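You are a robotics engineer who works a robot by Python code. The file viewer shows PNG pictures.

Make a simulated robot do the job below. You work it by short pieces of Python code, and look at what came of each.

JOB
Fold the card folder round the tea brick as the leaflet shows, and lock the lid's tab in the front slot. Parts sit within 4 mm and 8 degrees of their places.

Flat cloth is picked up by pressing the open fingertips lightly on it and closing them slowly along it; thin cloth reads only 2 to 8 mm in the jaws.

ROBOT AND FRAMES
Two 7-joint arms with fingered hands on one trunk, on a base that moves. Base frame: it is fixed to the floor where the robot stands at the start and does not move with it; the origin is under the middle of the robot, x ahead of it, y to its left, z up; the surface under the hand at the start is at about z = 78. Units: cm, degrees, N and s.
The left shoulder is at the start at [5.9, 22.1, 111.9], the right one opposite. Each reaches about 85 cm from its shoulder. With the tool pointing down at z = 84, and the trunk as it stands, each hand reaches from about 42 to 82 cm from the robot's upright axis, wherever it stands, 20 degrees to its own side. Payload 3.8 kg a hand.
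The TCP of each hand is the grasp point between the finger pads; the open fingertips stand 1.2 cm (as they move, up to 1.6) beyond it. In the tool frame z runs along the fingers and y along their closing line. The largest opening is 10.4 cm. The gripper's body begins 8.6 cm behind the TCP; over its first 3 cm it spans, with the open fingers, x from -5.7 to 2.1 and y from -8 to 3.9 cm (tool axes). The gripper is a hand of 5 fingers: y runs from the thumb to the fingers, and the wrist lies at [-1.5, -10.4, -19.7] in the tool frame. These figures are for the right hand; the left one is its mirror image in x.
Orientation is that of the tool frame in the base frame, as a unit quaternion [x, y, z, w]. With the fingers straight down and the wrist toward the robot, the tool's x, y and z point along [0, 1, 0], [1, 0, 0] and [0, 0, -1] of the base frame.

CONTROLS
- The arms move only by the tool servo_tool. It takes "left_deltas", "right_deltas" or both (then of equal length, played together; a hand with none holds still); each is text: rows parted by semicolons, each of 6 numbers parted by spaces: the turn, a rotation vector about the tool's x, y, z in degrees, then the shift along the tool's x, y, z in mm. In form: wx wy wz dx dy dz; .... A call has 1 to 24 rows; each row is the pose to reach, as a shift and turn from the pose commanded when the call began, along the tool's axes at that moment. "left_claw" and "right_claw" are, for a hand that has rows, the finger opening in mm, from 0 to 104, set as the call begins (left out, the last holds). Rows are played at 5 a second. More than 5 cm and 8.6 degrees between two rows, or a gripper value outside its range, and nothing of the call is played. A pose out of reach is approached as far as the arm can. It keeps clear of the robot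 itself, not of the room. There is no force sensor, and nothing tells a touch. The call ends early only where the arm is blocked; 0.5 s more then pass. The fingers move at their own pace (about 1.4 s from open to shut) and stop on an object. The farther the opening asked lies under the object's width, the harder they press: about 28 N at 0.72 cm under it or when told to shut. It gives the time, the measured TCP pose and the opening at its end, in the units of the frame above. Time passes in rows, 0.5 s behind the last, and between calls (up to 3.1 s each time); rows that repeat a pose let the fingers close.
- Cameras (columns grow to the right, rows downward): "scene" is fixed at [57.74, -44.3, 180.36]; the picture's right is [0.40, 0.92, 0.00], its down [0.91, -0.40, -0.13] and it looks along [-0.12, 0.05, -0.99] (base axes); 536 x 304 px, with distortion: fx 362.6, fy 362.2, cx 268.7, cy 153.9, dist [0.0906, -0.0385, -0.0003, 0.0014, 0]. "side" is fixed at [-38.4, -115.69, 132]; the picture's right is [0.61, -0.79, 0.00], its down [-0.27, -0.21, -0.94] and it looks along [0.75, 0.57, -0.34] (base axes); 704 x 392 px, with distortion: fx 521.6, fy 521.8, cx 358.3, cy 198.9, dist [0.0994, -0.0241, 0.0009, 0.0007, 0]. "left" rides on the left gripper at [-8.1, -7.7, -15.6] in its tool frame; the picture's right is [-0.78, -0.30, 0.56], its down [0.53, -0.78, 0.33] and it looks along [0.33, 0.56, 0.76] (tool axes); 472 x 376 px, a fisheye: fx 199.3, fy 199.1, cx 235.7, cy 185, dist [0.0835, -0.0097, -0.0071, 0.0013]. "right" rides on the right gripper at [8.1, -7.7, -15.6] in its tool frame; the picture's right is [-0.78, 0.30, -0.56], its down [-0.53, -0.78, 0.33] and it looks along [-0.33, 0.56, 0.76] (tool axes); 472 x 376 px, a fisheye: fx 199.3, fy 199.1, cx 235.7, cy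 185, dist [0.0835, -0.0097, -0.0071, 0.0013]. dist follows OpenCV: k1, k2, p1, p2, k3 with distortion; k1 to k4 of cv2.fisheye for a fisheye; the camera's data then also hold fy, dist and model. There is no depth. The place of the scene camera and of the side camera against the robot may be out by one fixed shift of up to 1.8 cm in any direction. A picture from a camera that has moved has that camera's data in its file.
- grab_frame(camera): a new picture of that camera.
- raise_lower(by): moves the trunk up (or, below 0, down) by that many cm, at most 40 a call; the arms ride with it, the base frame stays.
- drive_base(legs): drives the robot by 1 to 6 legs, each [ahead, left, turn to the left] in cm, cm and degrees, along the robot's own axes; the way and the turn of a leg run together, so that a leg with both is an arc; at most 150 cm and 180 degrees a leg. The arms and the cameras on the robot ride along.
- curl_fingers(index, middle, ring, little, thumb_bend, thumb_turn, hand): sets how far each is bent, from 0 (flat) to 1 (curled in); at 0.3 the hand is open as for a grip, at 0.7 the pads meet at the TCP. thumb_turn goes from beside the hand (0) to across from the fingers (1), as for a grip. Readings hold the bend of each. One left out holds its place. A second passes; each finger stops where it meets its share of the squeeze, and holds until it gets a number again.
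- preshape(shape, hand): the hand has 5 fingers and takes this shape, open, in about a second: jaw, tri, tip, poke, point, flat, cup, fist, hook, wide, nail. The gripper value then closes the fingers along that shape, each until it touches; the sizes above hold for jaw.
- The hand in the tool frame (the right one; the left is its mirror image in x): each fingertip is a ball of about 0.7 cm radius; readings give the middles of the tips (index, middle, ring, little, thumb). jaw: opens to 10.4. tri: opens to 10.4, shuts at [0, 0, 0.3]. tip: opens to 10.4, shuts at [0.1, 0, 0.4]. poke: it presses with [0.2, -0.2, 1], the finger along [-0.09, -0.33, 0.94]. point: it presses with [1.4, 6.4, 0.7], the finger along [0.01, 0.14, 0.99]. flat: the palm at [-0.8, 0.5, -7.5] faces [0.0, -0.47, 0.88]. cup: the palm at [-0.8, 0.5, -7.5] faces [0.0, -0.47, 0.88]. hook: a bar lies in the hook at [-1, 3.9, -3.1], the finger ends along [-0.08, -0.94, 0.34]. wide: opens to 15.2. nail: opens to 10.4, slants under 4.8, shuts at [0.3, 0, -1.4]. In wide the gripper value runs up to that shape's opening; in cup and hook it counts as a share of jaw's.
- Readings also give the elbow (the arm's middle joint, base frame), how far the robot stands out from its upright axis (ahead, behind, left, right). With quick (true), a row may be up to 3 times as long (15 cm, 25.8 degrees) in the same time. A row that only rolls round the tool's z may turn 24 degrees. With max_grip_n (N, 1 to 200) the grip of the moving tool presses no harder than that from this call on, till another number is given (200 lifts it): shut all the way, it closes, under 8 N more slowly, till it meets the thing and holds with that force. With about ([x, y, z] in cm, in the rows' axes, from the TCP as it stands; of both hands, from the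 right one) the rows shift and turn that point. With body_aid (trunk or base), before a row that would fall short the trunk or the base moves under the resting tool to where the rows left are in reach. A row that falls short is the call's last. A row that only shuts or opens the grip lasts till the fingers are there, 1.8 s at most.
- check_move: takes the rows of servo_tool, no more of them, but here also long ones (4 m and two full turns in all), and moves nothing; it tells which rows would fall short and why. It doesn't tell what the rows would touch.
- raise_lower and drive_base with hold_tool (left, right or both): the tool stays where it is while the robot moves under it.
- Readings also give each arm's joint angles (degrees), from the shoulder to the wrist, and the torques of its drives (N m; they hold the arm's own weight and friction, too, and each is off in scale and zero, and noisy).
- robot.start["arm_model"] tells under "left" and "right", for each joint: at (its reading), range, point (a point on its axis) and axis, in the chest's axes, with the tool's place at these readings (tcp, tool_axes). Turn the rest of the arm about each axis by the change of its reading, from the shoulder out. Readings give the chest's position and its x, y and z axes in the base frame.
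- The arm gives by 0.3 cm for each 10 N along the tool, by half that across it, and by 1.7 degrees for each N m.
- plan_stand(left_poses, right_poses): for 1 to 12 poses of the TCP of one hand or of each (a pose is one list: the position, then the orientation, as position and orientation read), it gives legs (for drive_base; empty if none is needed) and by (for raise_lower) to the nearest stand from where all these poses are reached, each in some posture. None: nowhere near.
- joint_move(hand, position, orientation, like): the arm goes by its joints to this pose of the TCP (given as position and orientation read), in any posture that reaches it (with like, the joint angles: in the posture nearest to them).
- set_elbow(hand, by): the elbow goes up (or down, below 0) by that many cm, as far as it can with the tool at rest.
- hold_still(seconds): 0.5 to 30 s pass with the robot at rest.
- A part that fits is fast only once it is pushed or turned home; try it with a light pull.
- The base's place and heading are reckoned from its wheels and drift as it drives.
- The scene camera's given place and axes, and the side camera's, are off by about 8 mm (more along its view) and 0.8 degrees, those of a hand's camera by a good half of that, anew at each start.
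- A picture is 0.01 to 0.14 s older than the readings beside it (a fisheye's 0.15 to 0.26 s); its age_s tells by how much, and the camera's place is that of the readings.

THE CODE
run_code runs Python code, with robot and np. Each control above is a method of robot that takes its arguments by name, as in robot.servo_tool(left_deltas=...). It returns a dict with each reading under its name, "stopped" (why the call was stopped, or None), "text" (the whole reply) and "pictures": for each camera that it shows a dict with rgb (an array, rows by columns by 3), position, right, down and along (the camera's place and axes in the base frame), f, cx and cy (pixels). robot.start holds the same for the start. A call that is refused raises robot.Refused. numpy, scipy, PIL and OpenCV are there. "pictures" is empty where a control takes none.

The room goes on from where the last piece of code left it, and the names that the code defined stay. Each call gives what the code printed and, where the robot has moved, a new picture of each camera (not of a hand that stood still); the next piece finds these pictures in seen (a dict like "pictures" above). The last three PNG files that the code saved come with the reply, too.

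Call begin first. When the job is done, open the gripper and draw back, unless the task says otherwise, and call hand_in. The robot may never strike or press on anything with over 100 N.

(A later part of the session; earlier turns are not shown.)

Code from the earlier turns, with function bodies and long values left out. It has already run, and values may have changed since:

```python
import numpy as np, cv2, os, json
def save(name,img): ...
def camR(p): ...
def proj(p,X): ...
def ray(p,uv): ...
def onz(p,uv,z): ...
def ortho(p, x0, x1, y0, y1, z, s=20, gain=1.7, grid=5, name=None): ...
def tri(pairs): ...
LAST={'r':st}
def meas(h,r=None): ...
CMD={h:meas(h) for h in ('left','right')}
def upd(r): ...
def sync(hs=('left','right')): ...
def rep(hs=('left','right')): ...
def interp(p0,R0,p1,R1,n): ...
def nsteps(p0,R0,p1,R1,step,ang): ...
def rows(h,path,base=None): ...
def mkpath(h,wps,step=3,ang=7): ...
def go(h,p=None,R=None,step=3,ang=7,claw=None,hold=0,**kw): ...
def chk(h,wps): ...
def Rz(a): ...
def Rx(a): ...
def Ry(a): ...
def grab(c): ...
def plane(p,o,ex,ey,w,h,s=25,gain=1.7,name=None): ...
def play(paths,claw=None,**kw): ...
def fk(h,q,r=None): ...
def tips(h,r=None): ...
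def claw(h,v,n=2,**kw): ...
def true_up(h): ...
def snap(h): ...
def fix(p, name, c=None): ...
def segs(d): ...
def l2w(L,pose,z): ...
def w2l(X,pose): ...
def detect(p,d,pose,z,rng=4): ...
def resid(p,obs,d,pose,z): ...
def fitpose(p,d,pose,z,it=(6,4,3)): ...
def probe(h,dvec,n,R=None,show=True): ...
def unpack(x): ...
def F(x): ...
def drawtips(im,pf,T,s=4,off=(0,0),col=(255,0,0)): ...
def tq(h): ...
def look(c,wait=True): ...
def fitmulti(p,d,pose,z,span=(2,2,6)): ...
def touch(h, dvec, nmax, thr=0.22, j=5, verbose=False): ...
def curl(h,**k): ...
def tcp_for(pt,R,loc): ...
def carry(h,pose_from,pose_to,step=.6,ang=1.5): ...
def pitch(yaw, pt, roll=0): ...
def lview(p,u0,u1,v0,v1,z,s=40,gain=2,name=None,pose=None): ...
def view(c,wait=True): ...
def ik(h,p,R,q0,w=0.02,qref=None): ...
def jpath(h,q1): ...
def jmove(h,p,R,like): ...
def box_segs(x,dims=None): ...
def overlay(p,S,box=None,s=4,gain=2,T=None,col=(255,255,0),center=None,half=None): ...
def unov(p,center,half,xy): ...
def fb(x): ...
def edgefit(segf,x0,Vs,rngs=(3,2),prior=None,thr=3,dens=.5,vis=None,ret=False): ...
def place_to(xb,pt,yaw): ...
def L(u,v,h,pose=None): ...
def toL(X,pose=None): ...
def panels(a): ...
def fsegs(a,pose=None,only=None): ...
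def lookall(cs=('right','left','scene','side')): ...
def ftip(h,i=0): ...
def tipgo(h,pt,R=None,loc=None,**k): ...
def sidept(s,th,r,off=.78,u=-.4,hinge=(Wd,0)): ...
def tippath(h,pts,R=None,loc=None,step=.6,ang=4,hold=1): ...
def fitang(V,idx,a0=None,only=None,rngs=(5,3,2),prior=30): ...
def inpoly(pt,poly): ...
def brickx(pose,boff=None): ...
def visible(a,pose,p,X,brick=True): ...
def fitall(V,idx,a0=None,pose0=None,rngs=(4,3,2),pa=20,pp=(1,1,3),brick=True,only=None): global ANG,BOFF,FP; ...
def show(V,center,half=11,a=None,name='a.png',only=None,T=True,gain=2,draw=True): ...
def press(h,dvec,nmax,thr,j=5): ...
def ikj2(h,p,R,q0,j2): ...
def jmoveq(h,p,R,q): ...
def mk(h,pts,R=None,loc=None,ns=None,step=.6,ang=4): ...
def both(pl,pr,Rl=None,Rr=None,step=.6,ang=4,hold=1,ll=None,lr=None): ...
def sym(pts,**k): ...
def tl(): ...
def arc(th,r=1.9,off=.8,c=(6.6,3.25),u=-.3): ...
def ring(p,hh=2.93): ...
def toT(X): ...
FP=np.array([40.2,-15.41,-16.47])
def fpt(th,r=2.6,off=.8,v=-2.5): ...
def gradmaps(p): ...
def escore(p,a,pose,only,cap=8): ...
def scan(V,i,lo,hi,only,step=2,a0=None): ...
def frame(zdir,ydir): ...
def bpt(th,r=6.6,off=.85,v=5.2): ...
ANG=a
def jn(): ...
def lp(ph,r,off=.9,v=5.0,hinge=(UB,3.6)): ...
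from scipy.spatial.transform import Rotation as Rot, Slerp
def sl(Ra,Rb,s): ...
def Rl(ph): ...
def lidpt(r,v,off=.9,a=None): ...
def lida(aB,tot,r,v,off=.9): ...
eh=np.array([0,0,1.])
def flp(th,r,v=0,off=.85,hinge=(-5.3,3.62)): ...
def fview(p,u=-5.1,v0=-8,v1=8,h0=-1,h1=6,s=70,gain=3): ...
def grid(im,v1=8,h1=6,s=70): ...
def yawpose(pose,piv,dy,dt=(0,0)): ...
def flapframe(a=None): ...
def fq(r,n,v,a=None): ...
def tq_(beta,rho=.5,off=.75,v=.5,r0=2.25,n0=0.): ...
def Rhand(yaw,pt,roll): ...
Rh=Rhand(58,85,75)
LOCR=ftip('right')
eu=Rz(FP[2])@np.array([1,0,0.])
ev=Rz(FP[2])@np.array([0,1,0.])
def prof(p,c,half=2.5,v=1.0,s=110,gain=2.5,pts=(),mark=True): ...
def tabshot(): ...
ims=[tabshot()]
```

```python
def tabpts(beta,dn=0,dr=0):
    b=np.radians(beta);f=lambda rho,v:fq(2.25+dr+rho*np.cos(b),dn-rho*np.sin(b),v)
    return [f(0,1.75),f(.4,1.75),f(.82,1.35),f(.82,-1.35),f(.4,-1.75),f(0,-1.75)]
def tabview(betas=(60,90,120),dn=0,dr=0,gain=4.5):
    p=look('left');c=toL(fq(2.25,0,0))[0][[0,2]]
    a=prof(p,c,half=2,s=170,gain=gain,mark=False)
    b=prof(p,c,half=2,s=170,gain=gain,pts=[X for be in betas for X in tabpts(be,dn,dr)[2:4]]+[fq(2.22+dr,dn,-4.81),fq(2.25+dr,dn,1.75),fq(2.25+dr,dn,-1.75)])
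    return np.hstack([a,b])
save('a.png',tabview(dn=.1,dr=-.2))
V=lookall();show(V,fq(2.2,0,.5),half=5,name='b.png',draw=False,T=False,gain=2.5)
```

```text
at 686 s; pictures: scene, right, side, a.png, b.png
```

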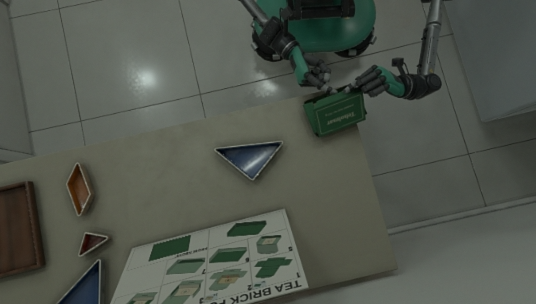

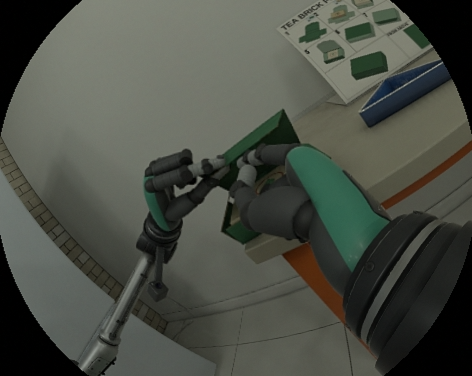

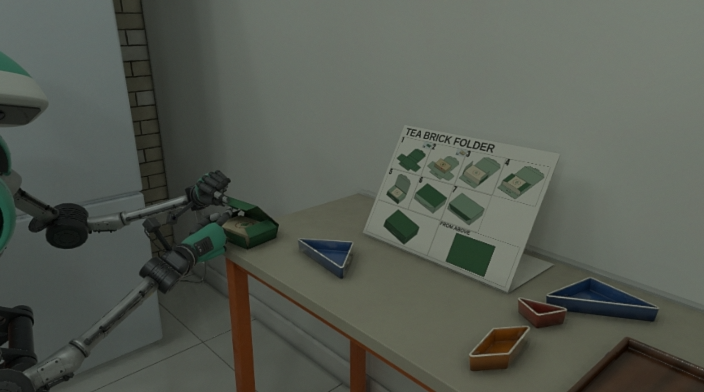

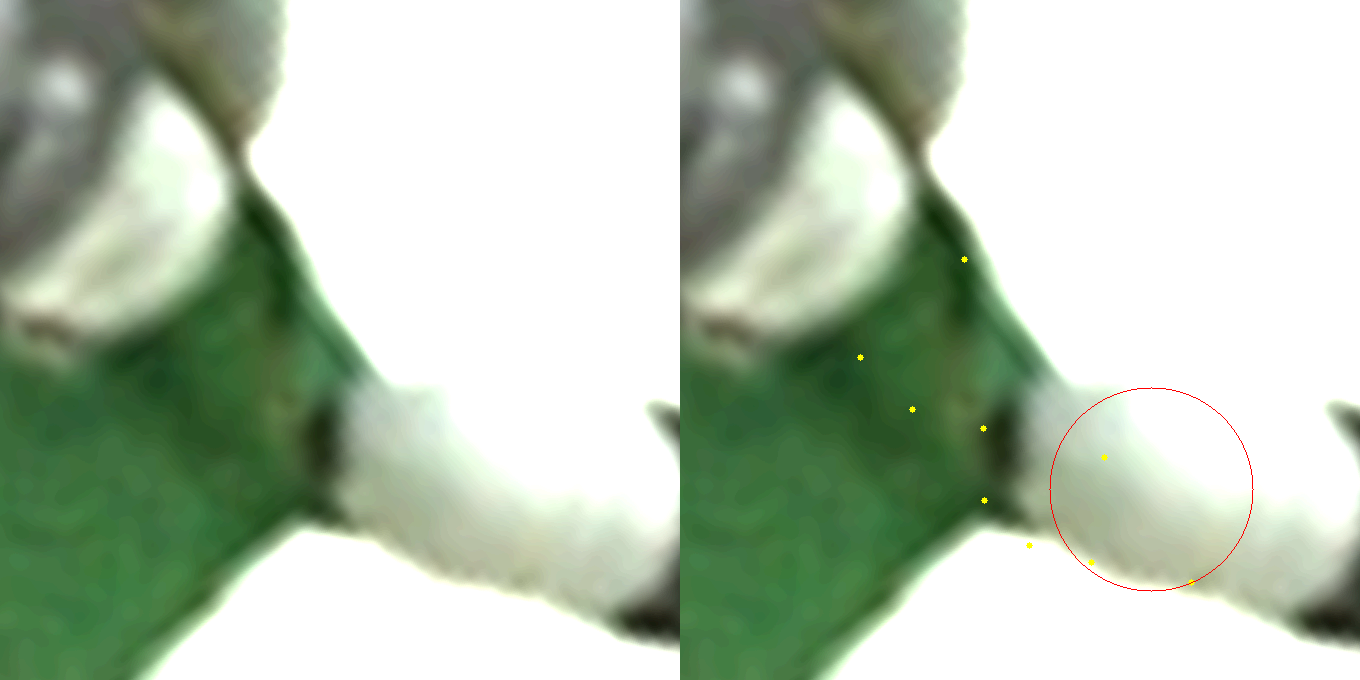

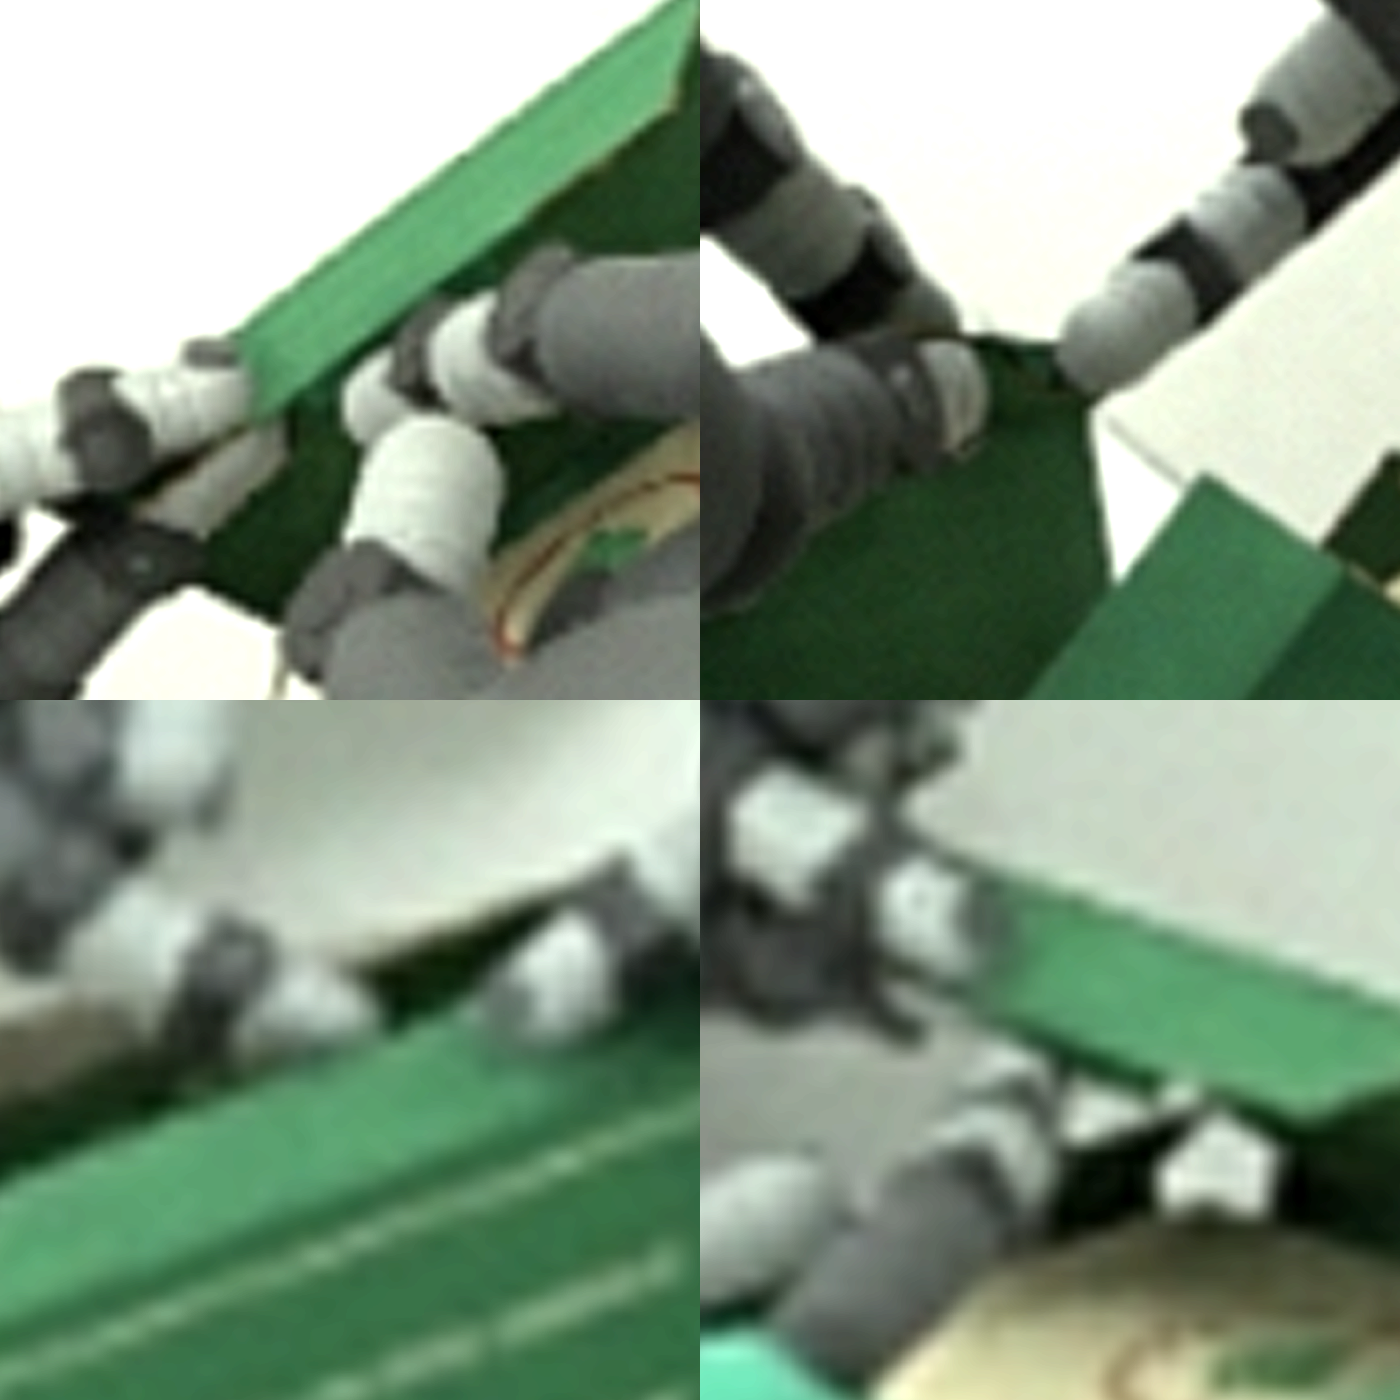

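```python
ims=[]
for u_,h_ in ((-3.74,7.85),(-3.4,7.84)):
    tippath('right',[L(u_,.5,h_)],Rh,LOCR,step=.12,hold=2);tl();ims.append(tabview(dn=.15,dr=-.3))
save('a.png',np.vstack(ims))
```

```text
L [-2.94  2.72  9.59] [16.18 -0.75  2.14  6.84  0.78  0.33  0.11] 
R [-3.24  0.33  7.93] [ 6.5   2.33  4.47  6.24  0.09  1.15 -0.23]
L [-2.93  2.73  9.58] [17.06 -1.15  2.11  6.9   0.83  0.29  0.08] 
R [-3.24  0.56  7.8 ] [ 6.66  2.96  4.15  5.86  0.06  1.08 -0.22]
at 690 s; pictures: scene, right, side, a.png
```

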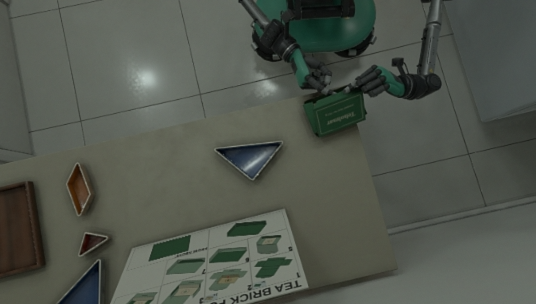

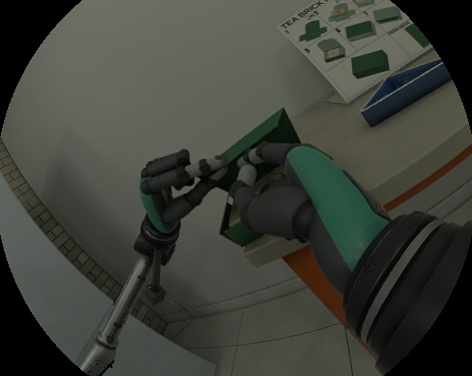

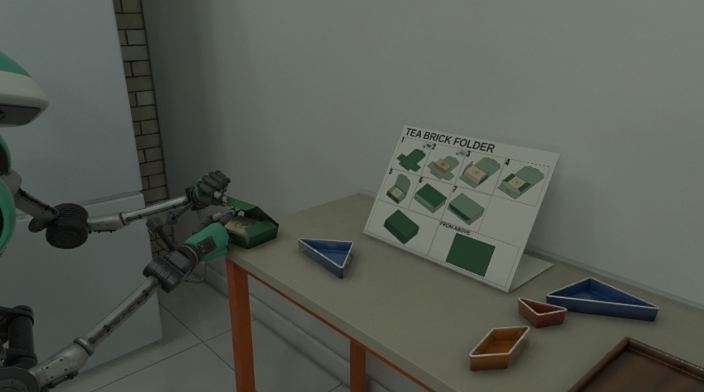

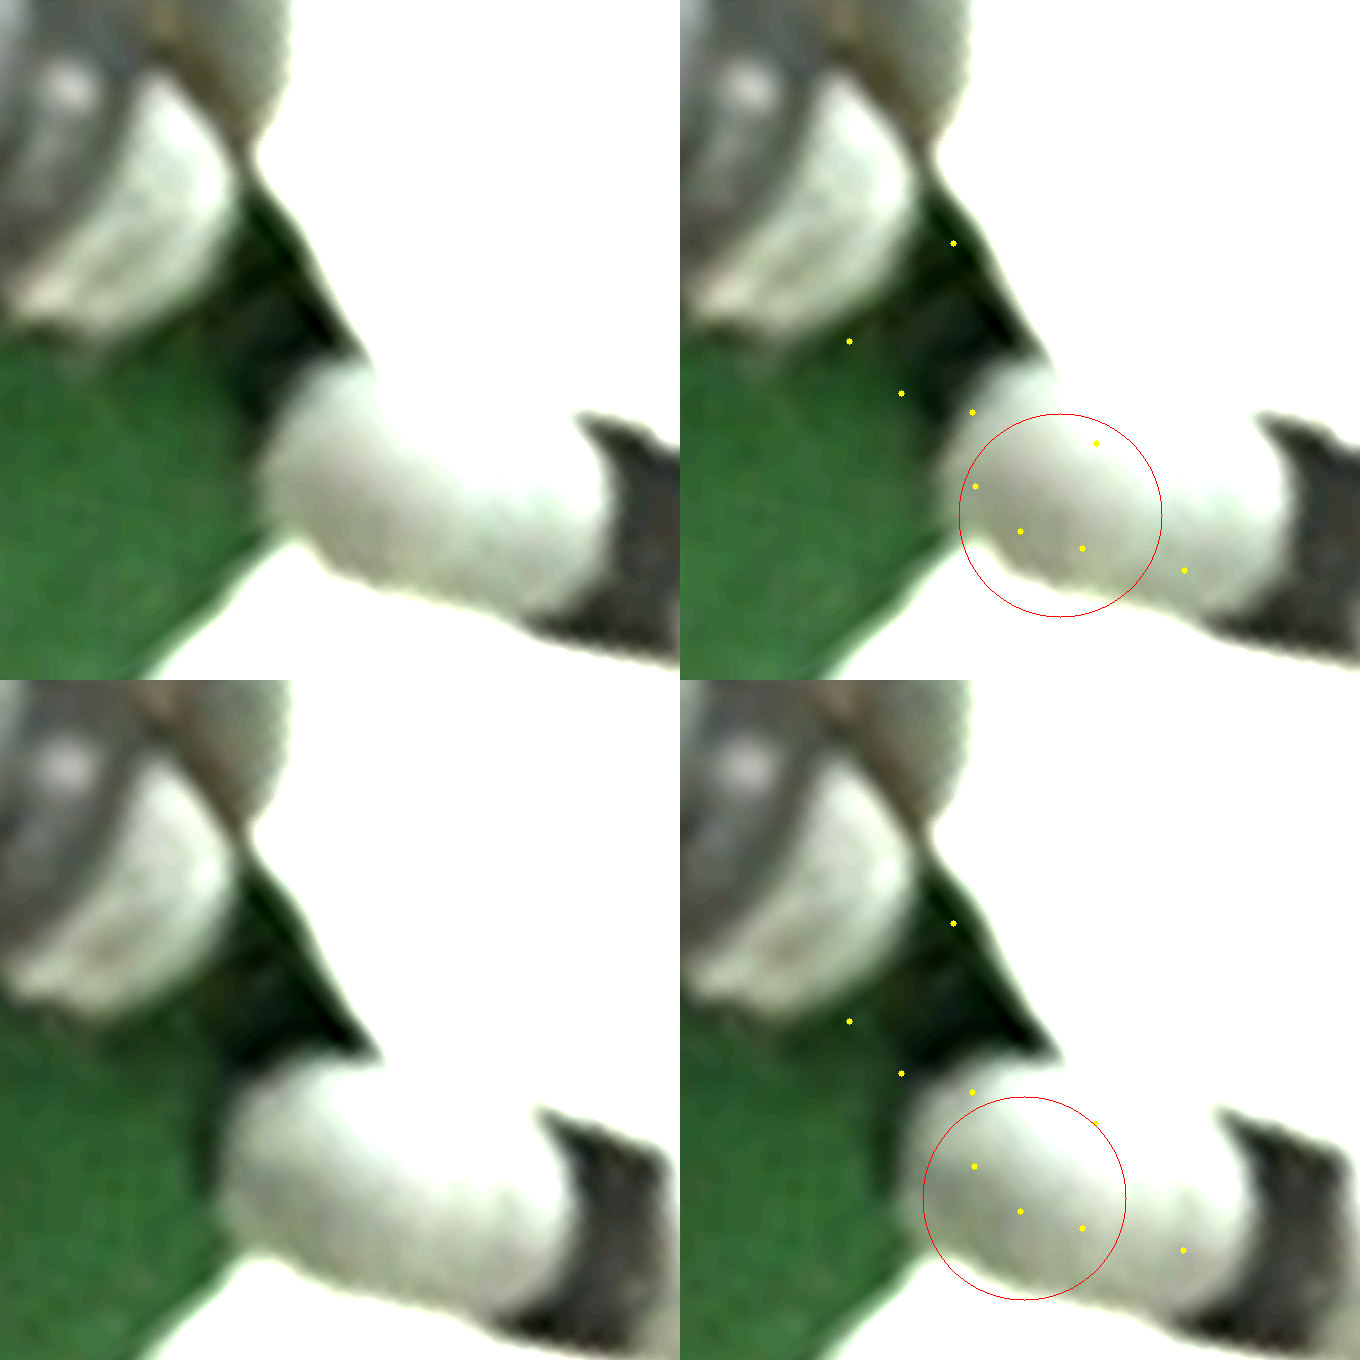

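```python
tippath('right',[L(-4.0,.4,7.6),L(-7,-1,7)],Rh,LOCR,step=.4,hold=2);tl()
save('a.png',tabview(dn=.15,dr=-.3,gain=5))
V=lookall();show(V,fq(2.2,0,.5),half=5,name='b.png',draw=False,T=False,gain=2.8)
print(toL(V['left']['position']))
```

```text
L [-2.94  2.73  9.58] [16.93 -0.86  2.16  6.74  0.84  0.25  0.11] 
R [-6.77 -1.05  6.92] [ 5.91  6.14  4.82  5.16  0.04  1.17 -0.28]
[[-8.08 19.74  2.03]]
at 694 s; pictures: scene, right, side, a.png, b.png
```

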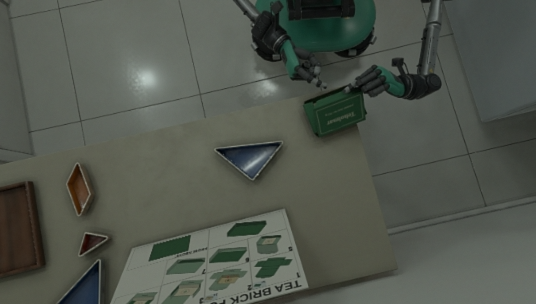

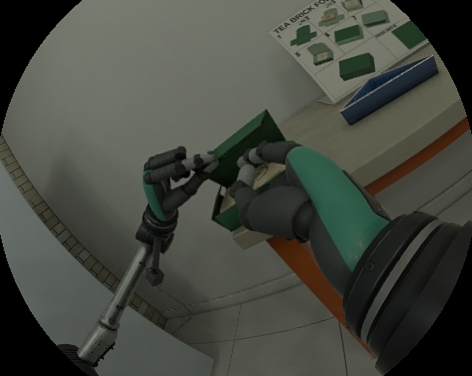

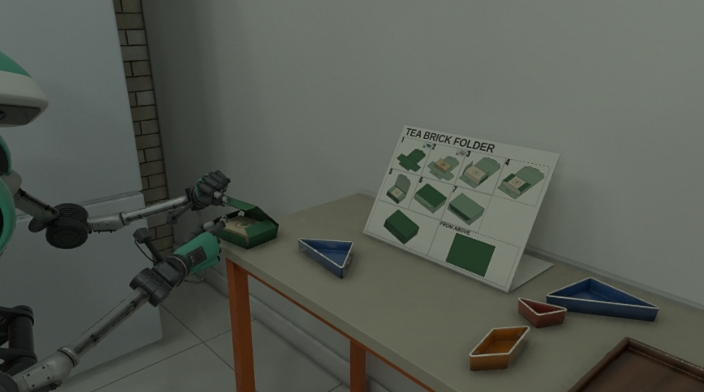

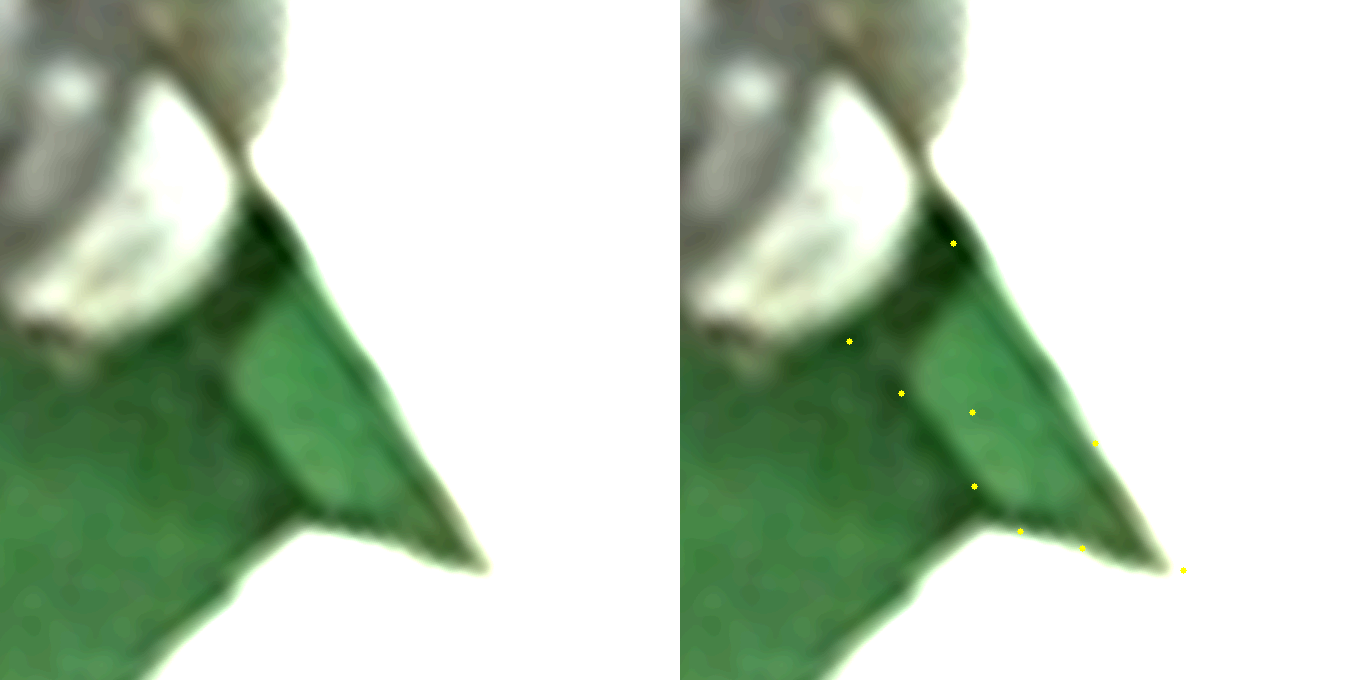

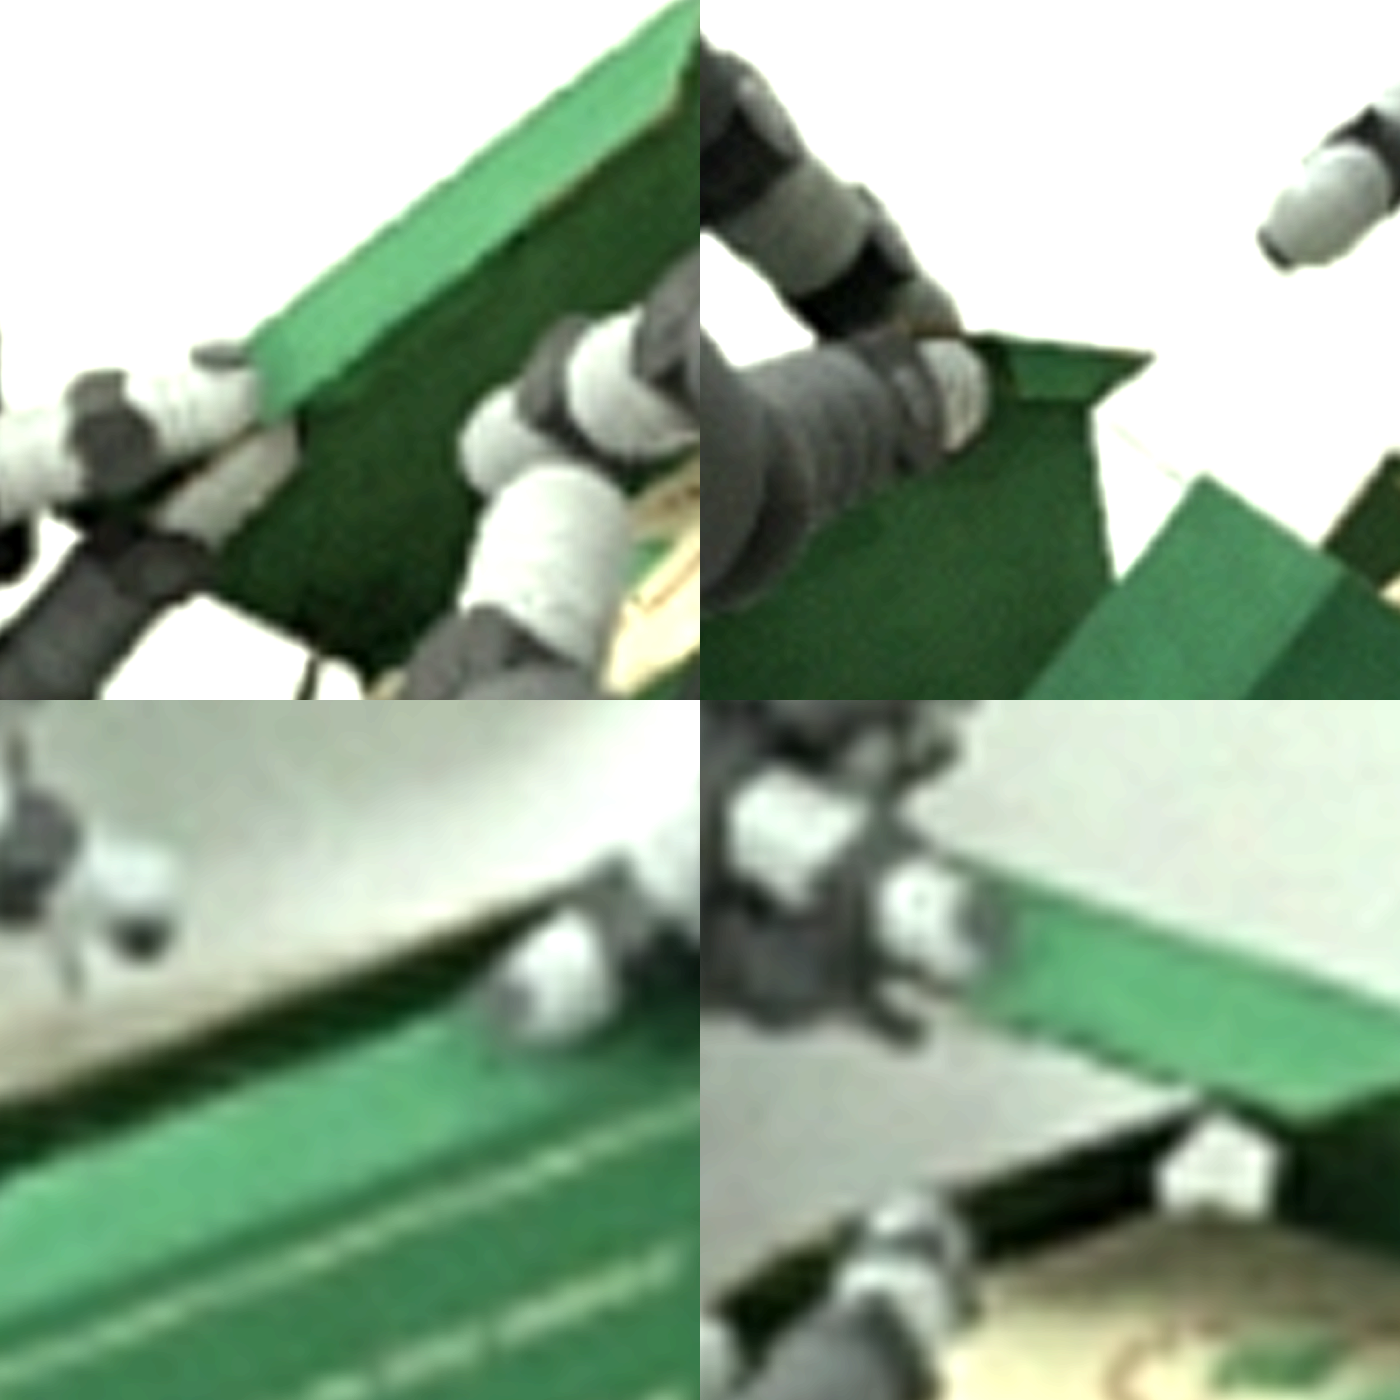

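```python
Rp=pitch(FP[2]+55,27)
wr=[(L(-10,-7,8),sl(Rh,Rp,.4)),(L(-8,-12,8),sl(Rh,Rp,.8)),(L(-3,-12,6),Rp),(L(-1.8,-10.5,2.4),Rp)]
print(chk('right',[(tcp_for(p,R,LOCR),R) for p,R in wr]))
tippath('right',[p for p,R in wr[:3]],[R for p,R in wr[:3]],LOCR,step=2,ang=6,hold=2);tl();jn()
V=lookall();FP[2]=-2.5;ANG[5:8]=[69,66,73];fitall(V,[0,1,2,3,4,5,6,7],brick=False,rngs=(4,3,2));show(V,L(-1,0,5),half=11,name='a.png')
print(toL(tips('left'))[[0,4]],toL(fq(1.5,.05,2.9)))
```

```text
every row is in reach
right fingertips at the last pose, as now bent (base frame): [[38.5, -28.2, 80.5], [34.9, -36.4, 82.4], [35.7, -37.7, 82.7], [36.6, -38.7, 83.1], [35.7, -31.1, 81.4]]
L [-2.94  2.71  9.57] [17.36 -1.1   2.12  6.28  0.92  0.35  0.06] 
R [ -2.79 -12.2    5.84] [12.35  3.94  9.02  1.1   1.07 -0.48 -0.15]
jl [ 52.  14. -22.  76. -46.  66.  66.] jr [ 92.  56. -74.  70. -38.  61. 103.]
n [104, 74, 103, 130] med 0.37
angles {'aL': 69.3, 'bL': 71.3, 'aR': 72.5, 'bR': 72.9, 'aF': 84.6, 'aB': 65.0, 'aLid': 69.5, 'aT': 74.1} pose [ 40.56 -17.51  -1.83] brick [-0.08 -0.09 -0.58]
[[-2.53  2.73  9.57]
 [-1.95  2.98  8.75]] [[-2.29  2.9   9.25]]
at 698 s; pictures: scene, right, side, a.png
```

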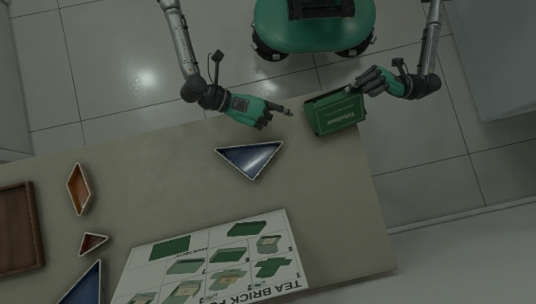

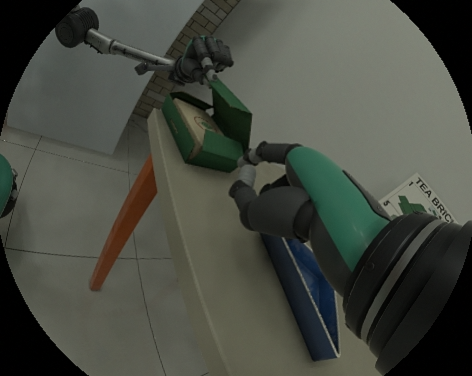

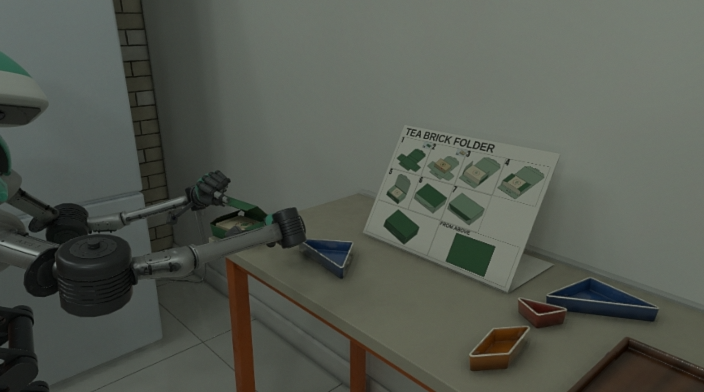

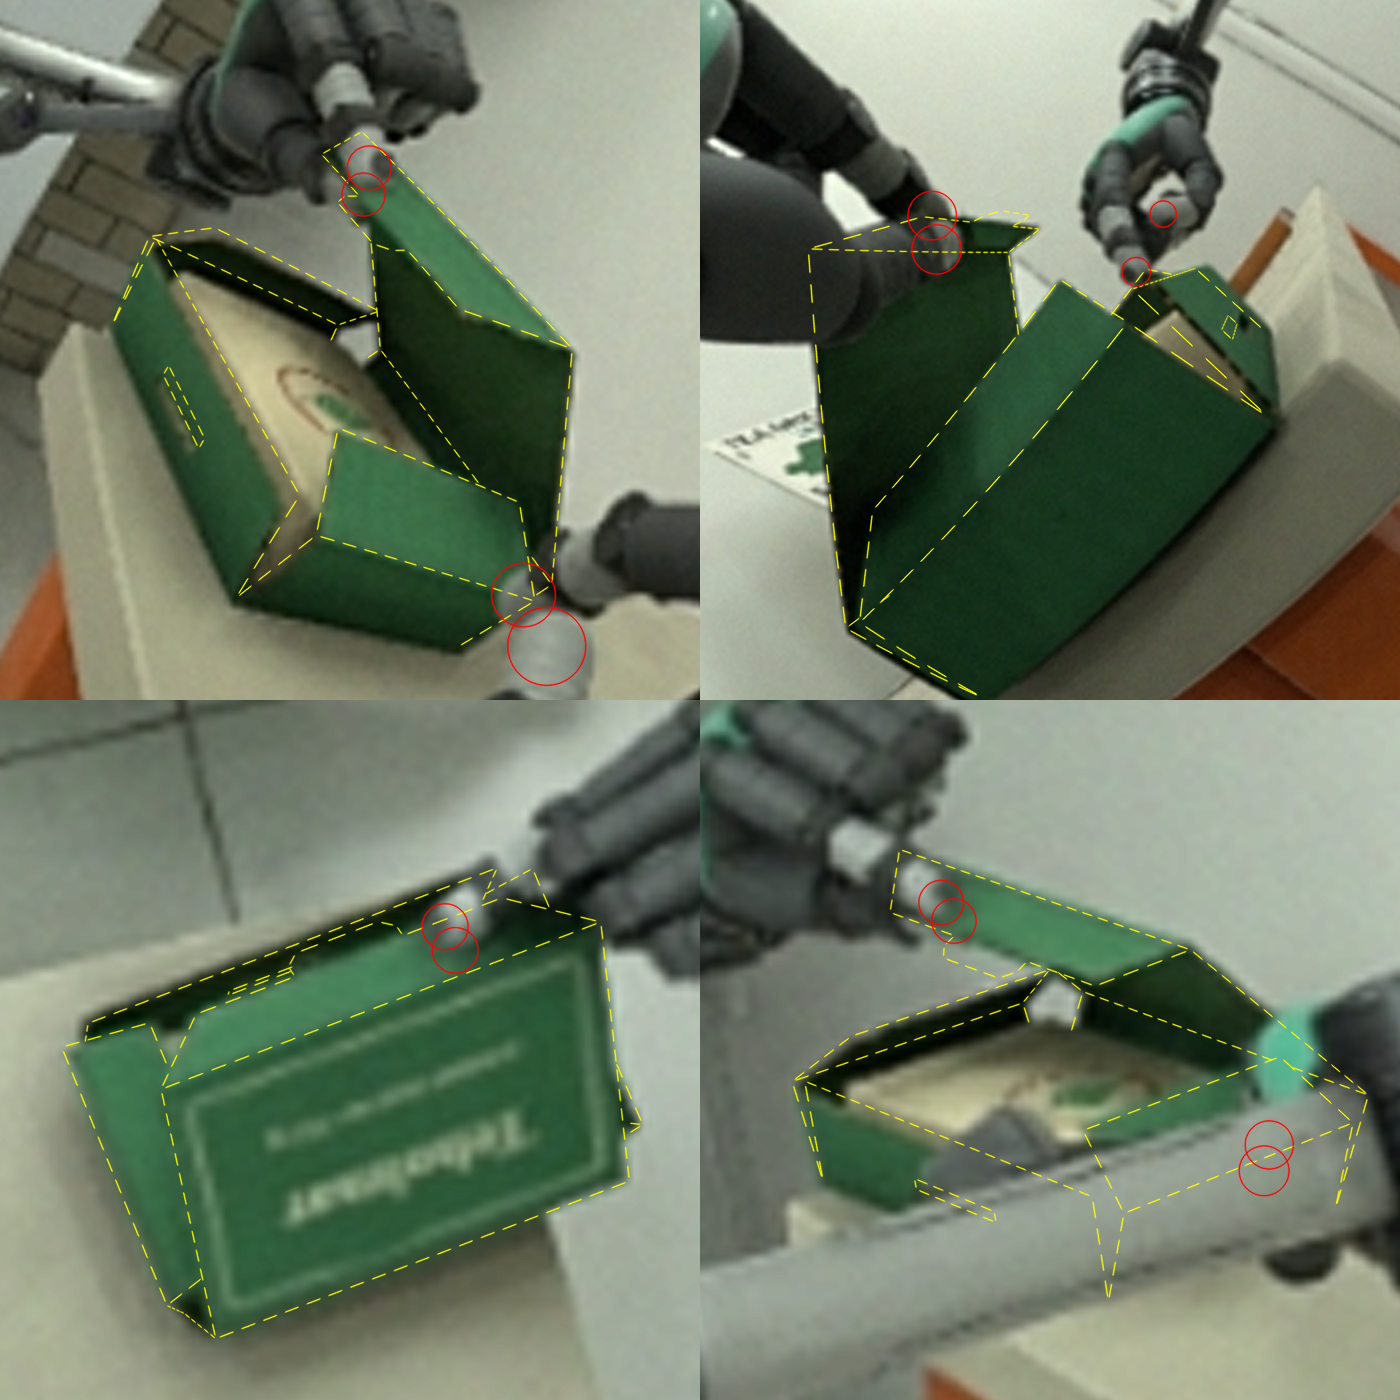

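```python
eu=Rz(FP[2])@np.array([1,0,0.]);ev=Rz(FP[2])@np.array([0,1,0.])
print(LAST['r']['right_elbow'],LAST['r']['left_elbow'])
a0=ANG.copy();P0=fq(1.5,.05,2.9,a0);pL,RL_=CMD['left']
def pinchpose(aB,tot):
    a=a0.copy();a[5]=aB;a[6]=tot-aB;Rd=Rot.from_rotvec(-ev*np.radians(tot-a0[5]-a0[6])).as_matrix()
    return fq(1.5,.05,2.9,a)+Rd@(pL-P0),Rd@RL_
print([toL(pinchpose(67,t)[0]) for t in (140,146)],(Rz(-FP[2])@pinchpose(67,146)[1][:,1]))
wp=[pinchpose(66,140),pinchpose(68,146)]
print(chk('left',wp))
Rp=pitch(FP[2]+42,27)
tippath('right',[L(-2.5,-10.5,4.5),L(-1.8,-9.6,2.3)],Rp,LOCR,step=1,ang=5,hold=1)
play({'left':mkpath('left',wp,.4,3)+[wp[-1]]*2});tl();jn()
V=lookall();ANG[:]=[62,88,68,84,78,68,78,72];fitall(V,[0,1,2,3,5,6,7],brick=False,rngs=(4,3,2));show(V,L(-1,-2,4),half=13,name='a.png')
```

```text
[-7.57, -42.77, 95.38] [17.77, 25.61, 77.19]
[array([[-2.75,  3.5 ,  8.61]]), array([[-3.26,  3.5 ,  7.72]])] [-0.59 -0.17  0.79]
every row is in reach
left fingertips at the last pose, as now bent (base frame): [[36.8, -14.6, 86.1], [37.9, -8.3, 87.3], [39.3, -7.7, 88.2], [40.4, -7.4, 88.8], [37.5, -14.3, 85.4]]
L [-3.79  2.87  7.76] [16.14 -0.4   2.15  6.58  0.88  0.31  0.12] 
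R [-1.6  -9.86  2.23] [11.5   3.99  9.7   0.74  0.79 -0.51 -0.18]
jl [ 52.  15. -22.  76. -48.  70.  56.] jr [ 88.  61. -77.  85. -42.  41. 111.]
n [110, 54, 129, 96] med 0.45
angles {'aL': 69.1, 'bL': 80.2, 'aR': 71.2, 'bR': 76.6, 'aF': 78.0, 'aB': 58.4, 'aLid': 84.9, 'aT': 75.6} pose [ 40.19 -17.34  -1.67] brick [-0.08 -0.09 -0.58]
at 702 s; pictures: scene, right, left, side, a.png
```

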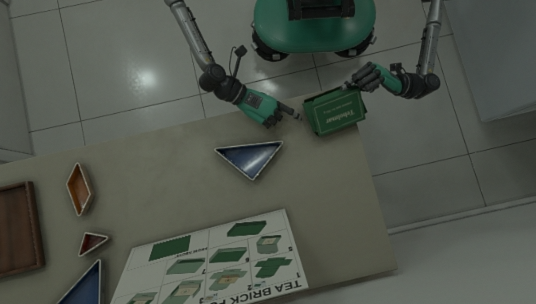

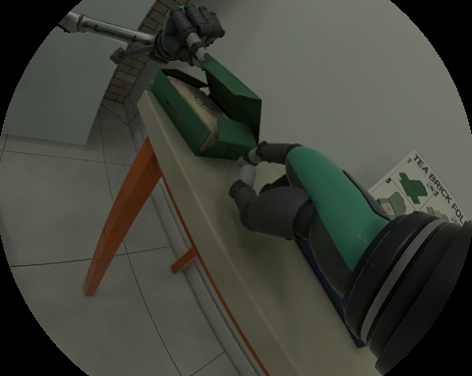

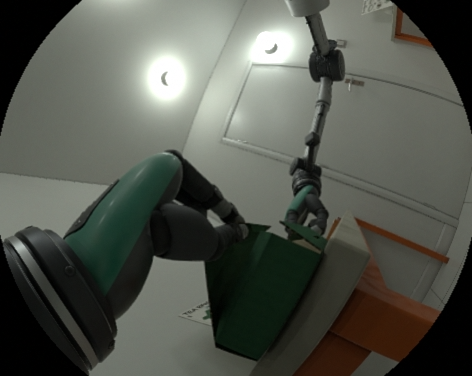

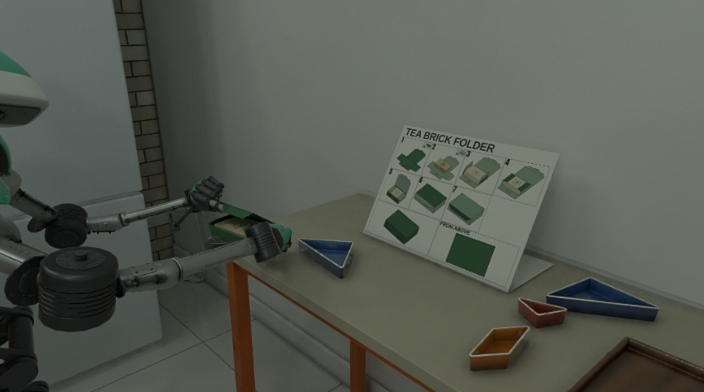

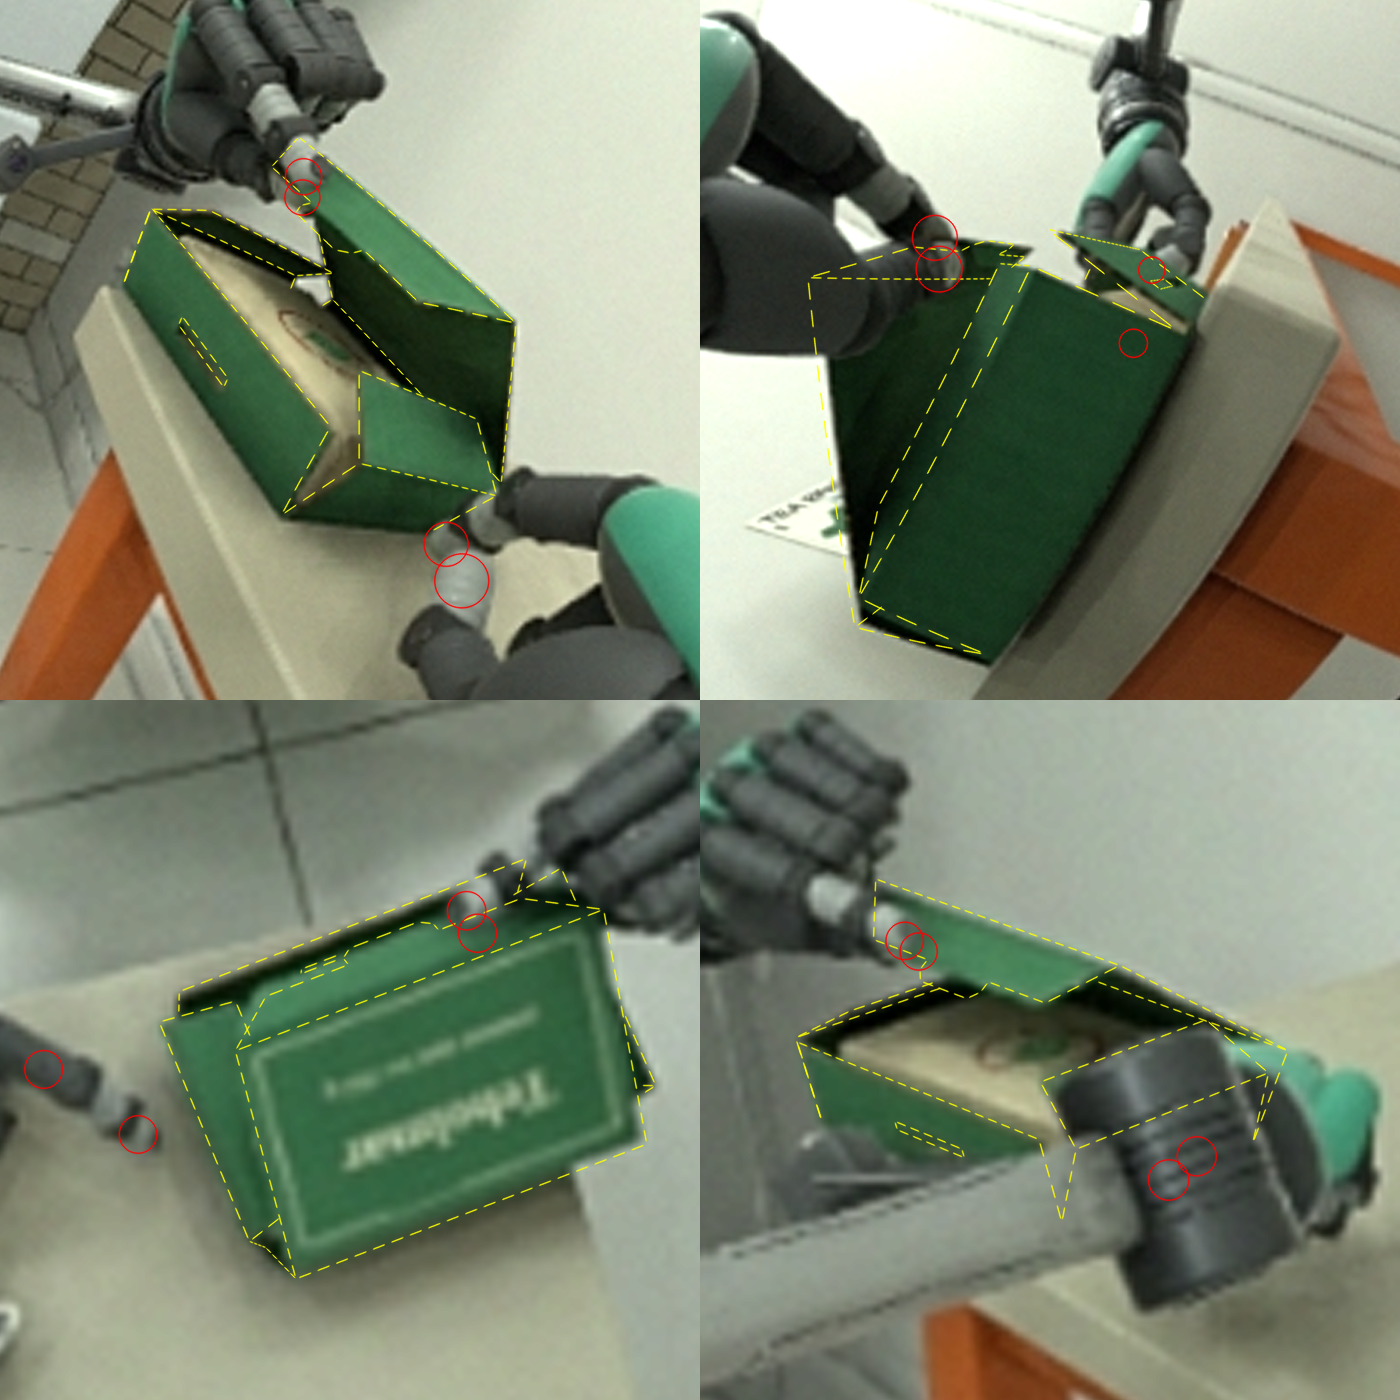

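```python
eu=Rz(FP[2])@np.array([1,0,0.]);ev=Rz(FP[2])@np.array([0,1,0.])
tippath('right',[sidept(-1,th,2.1,.9,-1.3) for th in (68,76,84,90)],Rp,LOCR,step=.3,hold=1);tl()
wp=[pinchpose(67,153.5)];print(toL(wp[0][0]),toL(CMD['left'][0]))
play({'left':mkpath('left',wp,.3,3)+[wp[-1]]*2});tl()
V=lookall();ANG[:]=[62,97,88,74,78,60,91,74];fitall(V,[0,1,2,3,5,6,7],brick=False,rngs=(4,3,2));show(V,L(-1,-1,4),half=12,name='a.png')
```

```text
L [-3.42  2.72  7.78] [16.6  -0.48  2.4   6.31  0.86  0.26  0.11] 
R [-1.01 -7.99  1.82] [11.73  3.9   9.57  1.28  0.71 -0.56 -0.12]
[[-3.76  3.49  6.54]] [[-2.94  3.34  7.74]]
L [-4.36  2.81  6.45] [16.6  -1.46  1.48  6.22  0.82  0.21  0.16] 
R [-1.08 -7.77  1.82] [11.15  3.29  9.71  1.06  0.69 -0.59 -0.19]
n [73, 33, 127, 134] med 0.3
angles {'aL': 64.3, 'bL': 124.3, 'aR': 82.0, 'bR': 64.5, 'aF': 78.0, 'aB': 54.0, 'aLid': 98.1, 'aT': 65.8} pose [ 39.95 -17.4   -1.46] brick [-0.08 -0.09 -0.58]
at 707 s; pictures: scene, right, left, side, a.png
```

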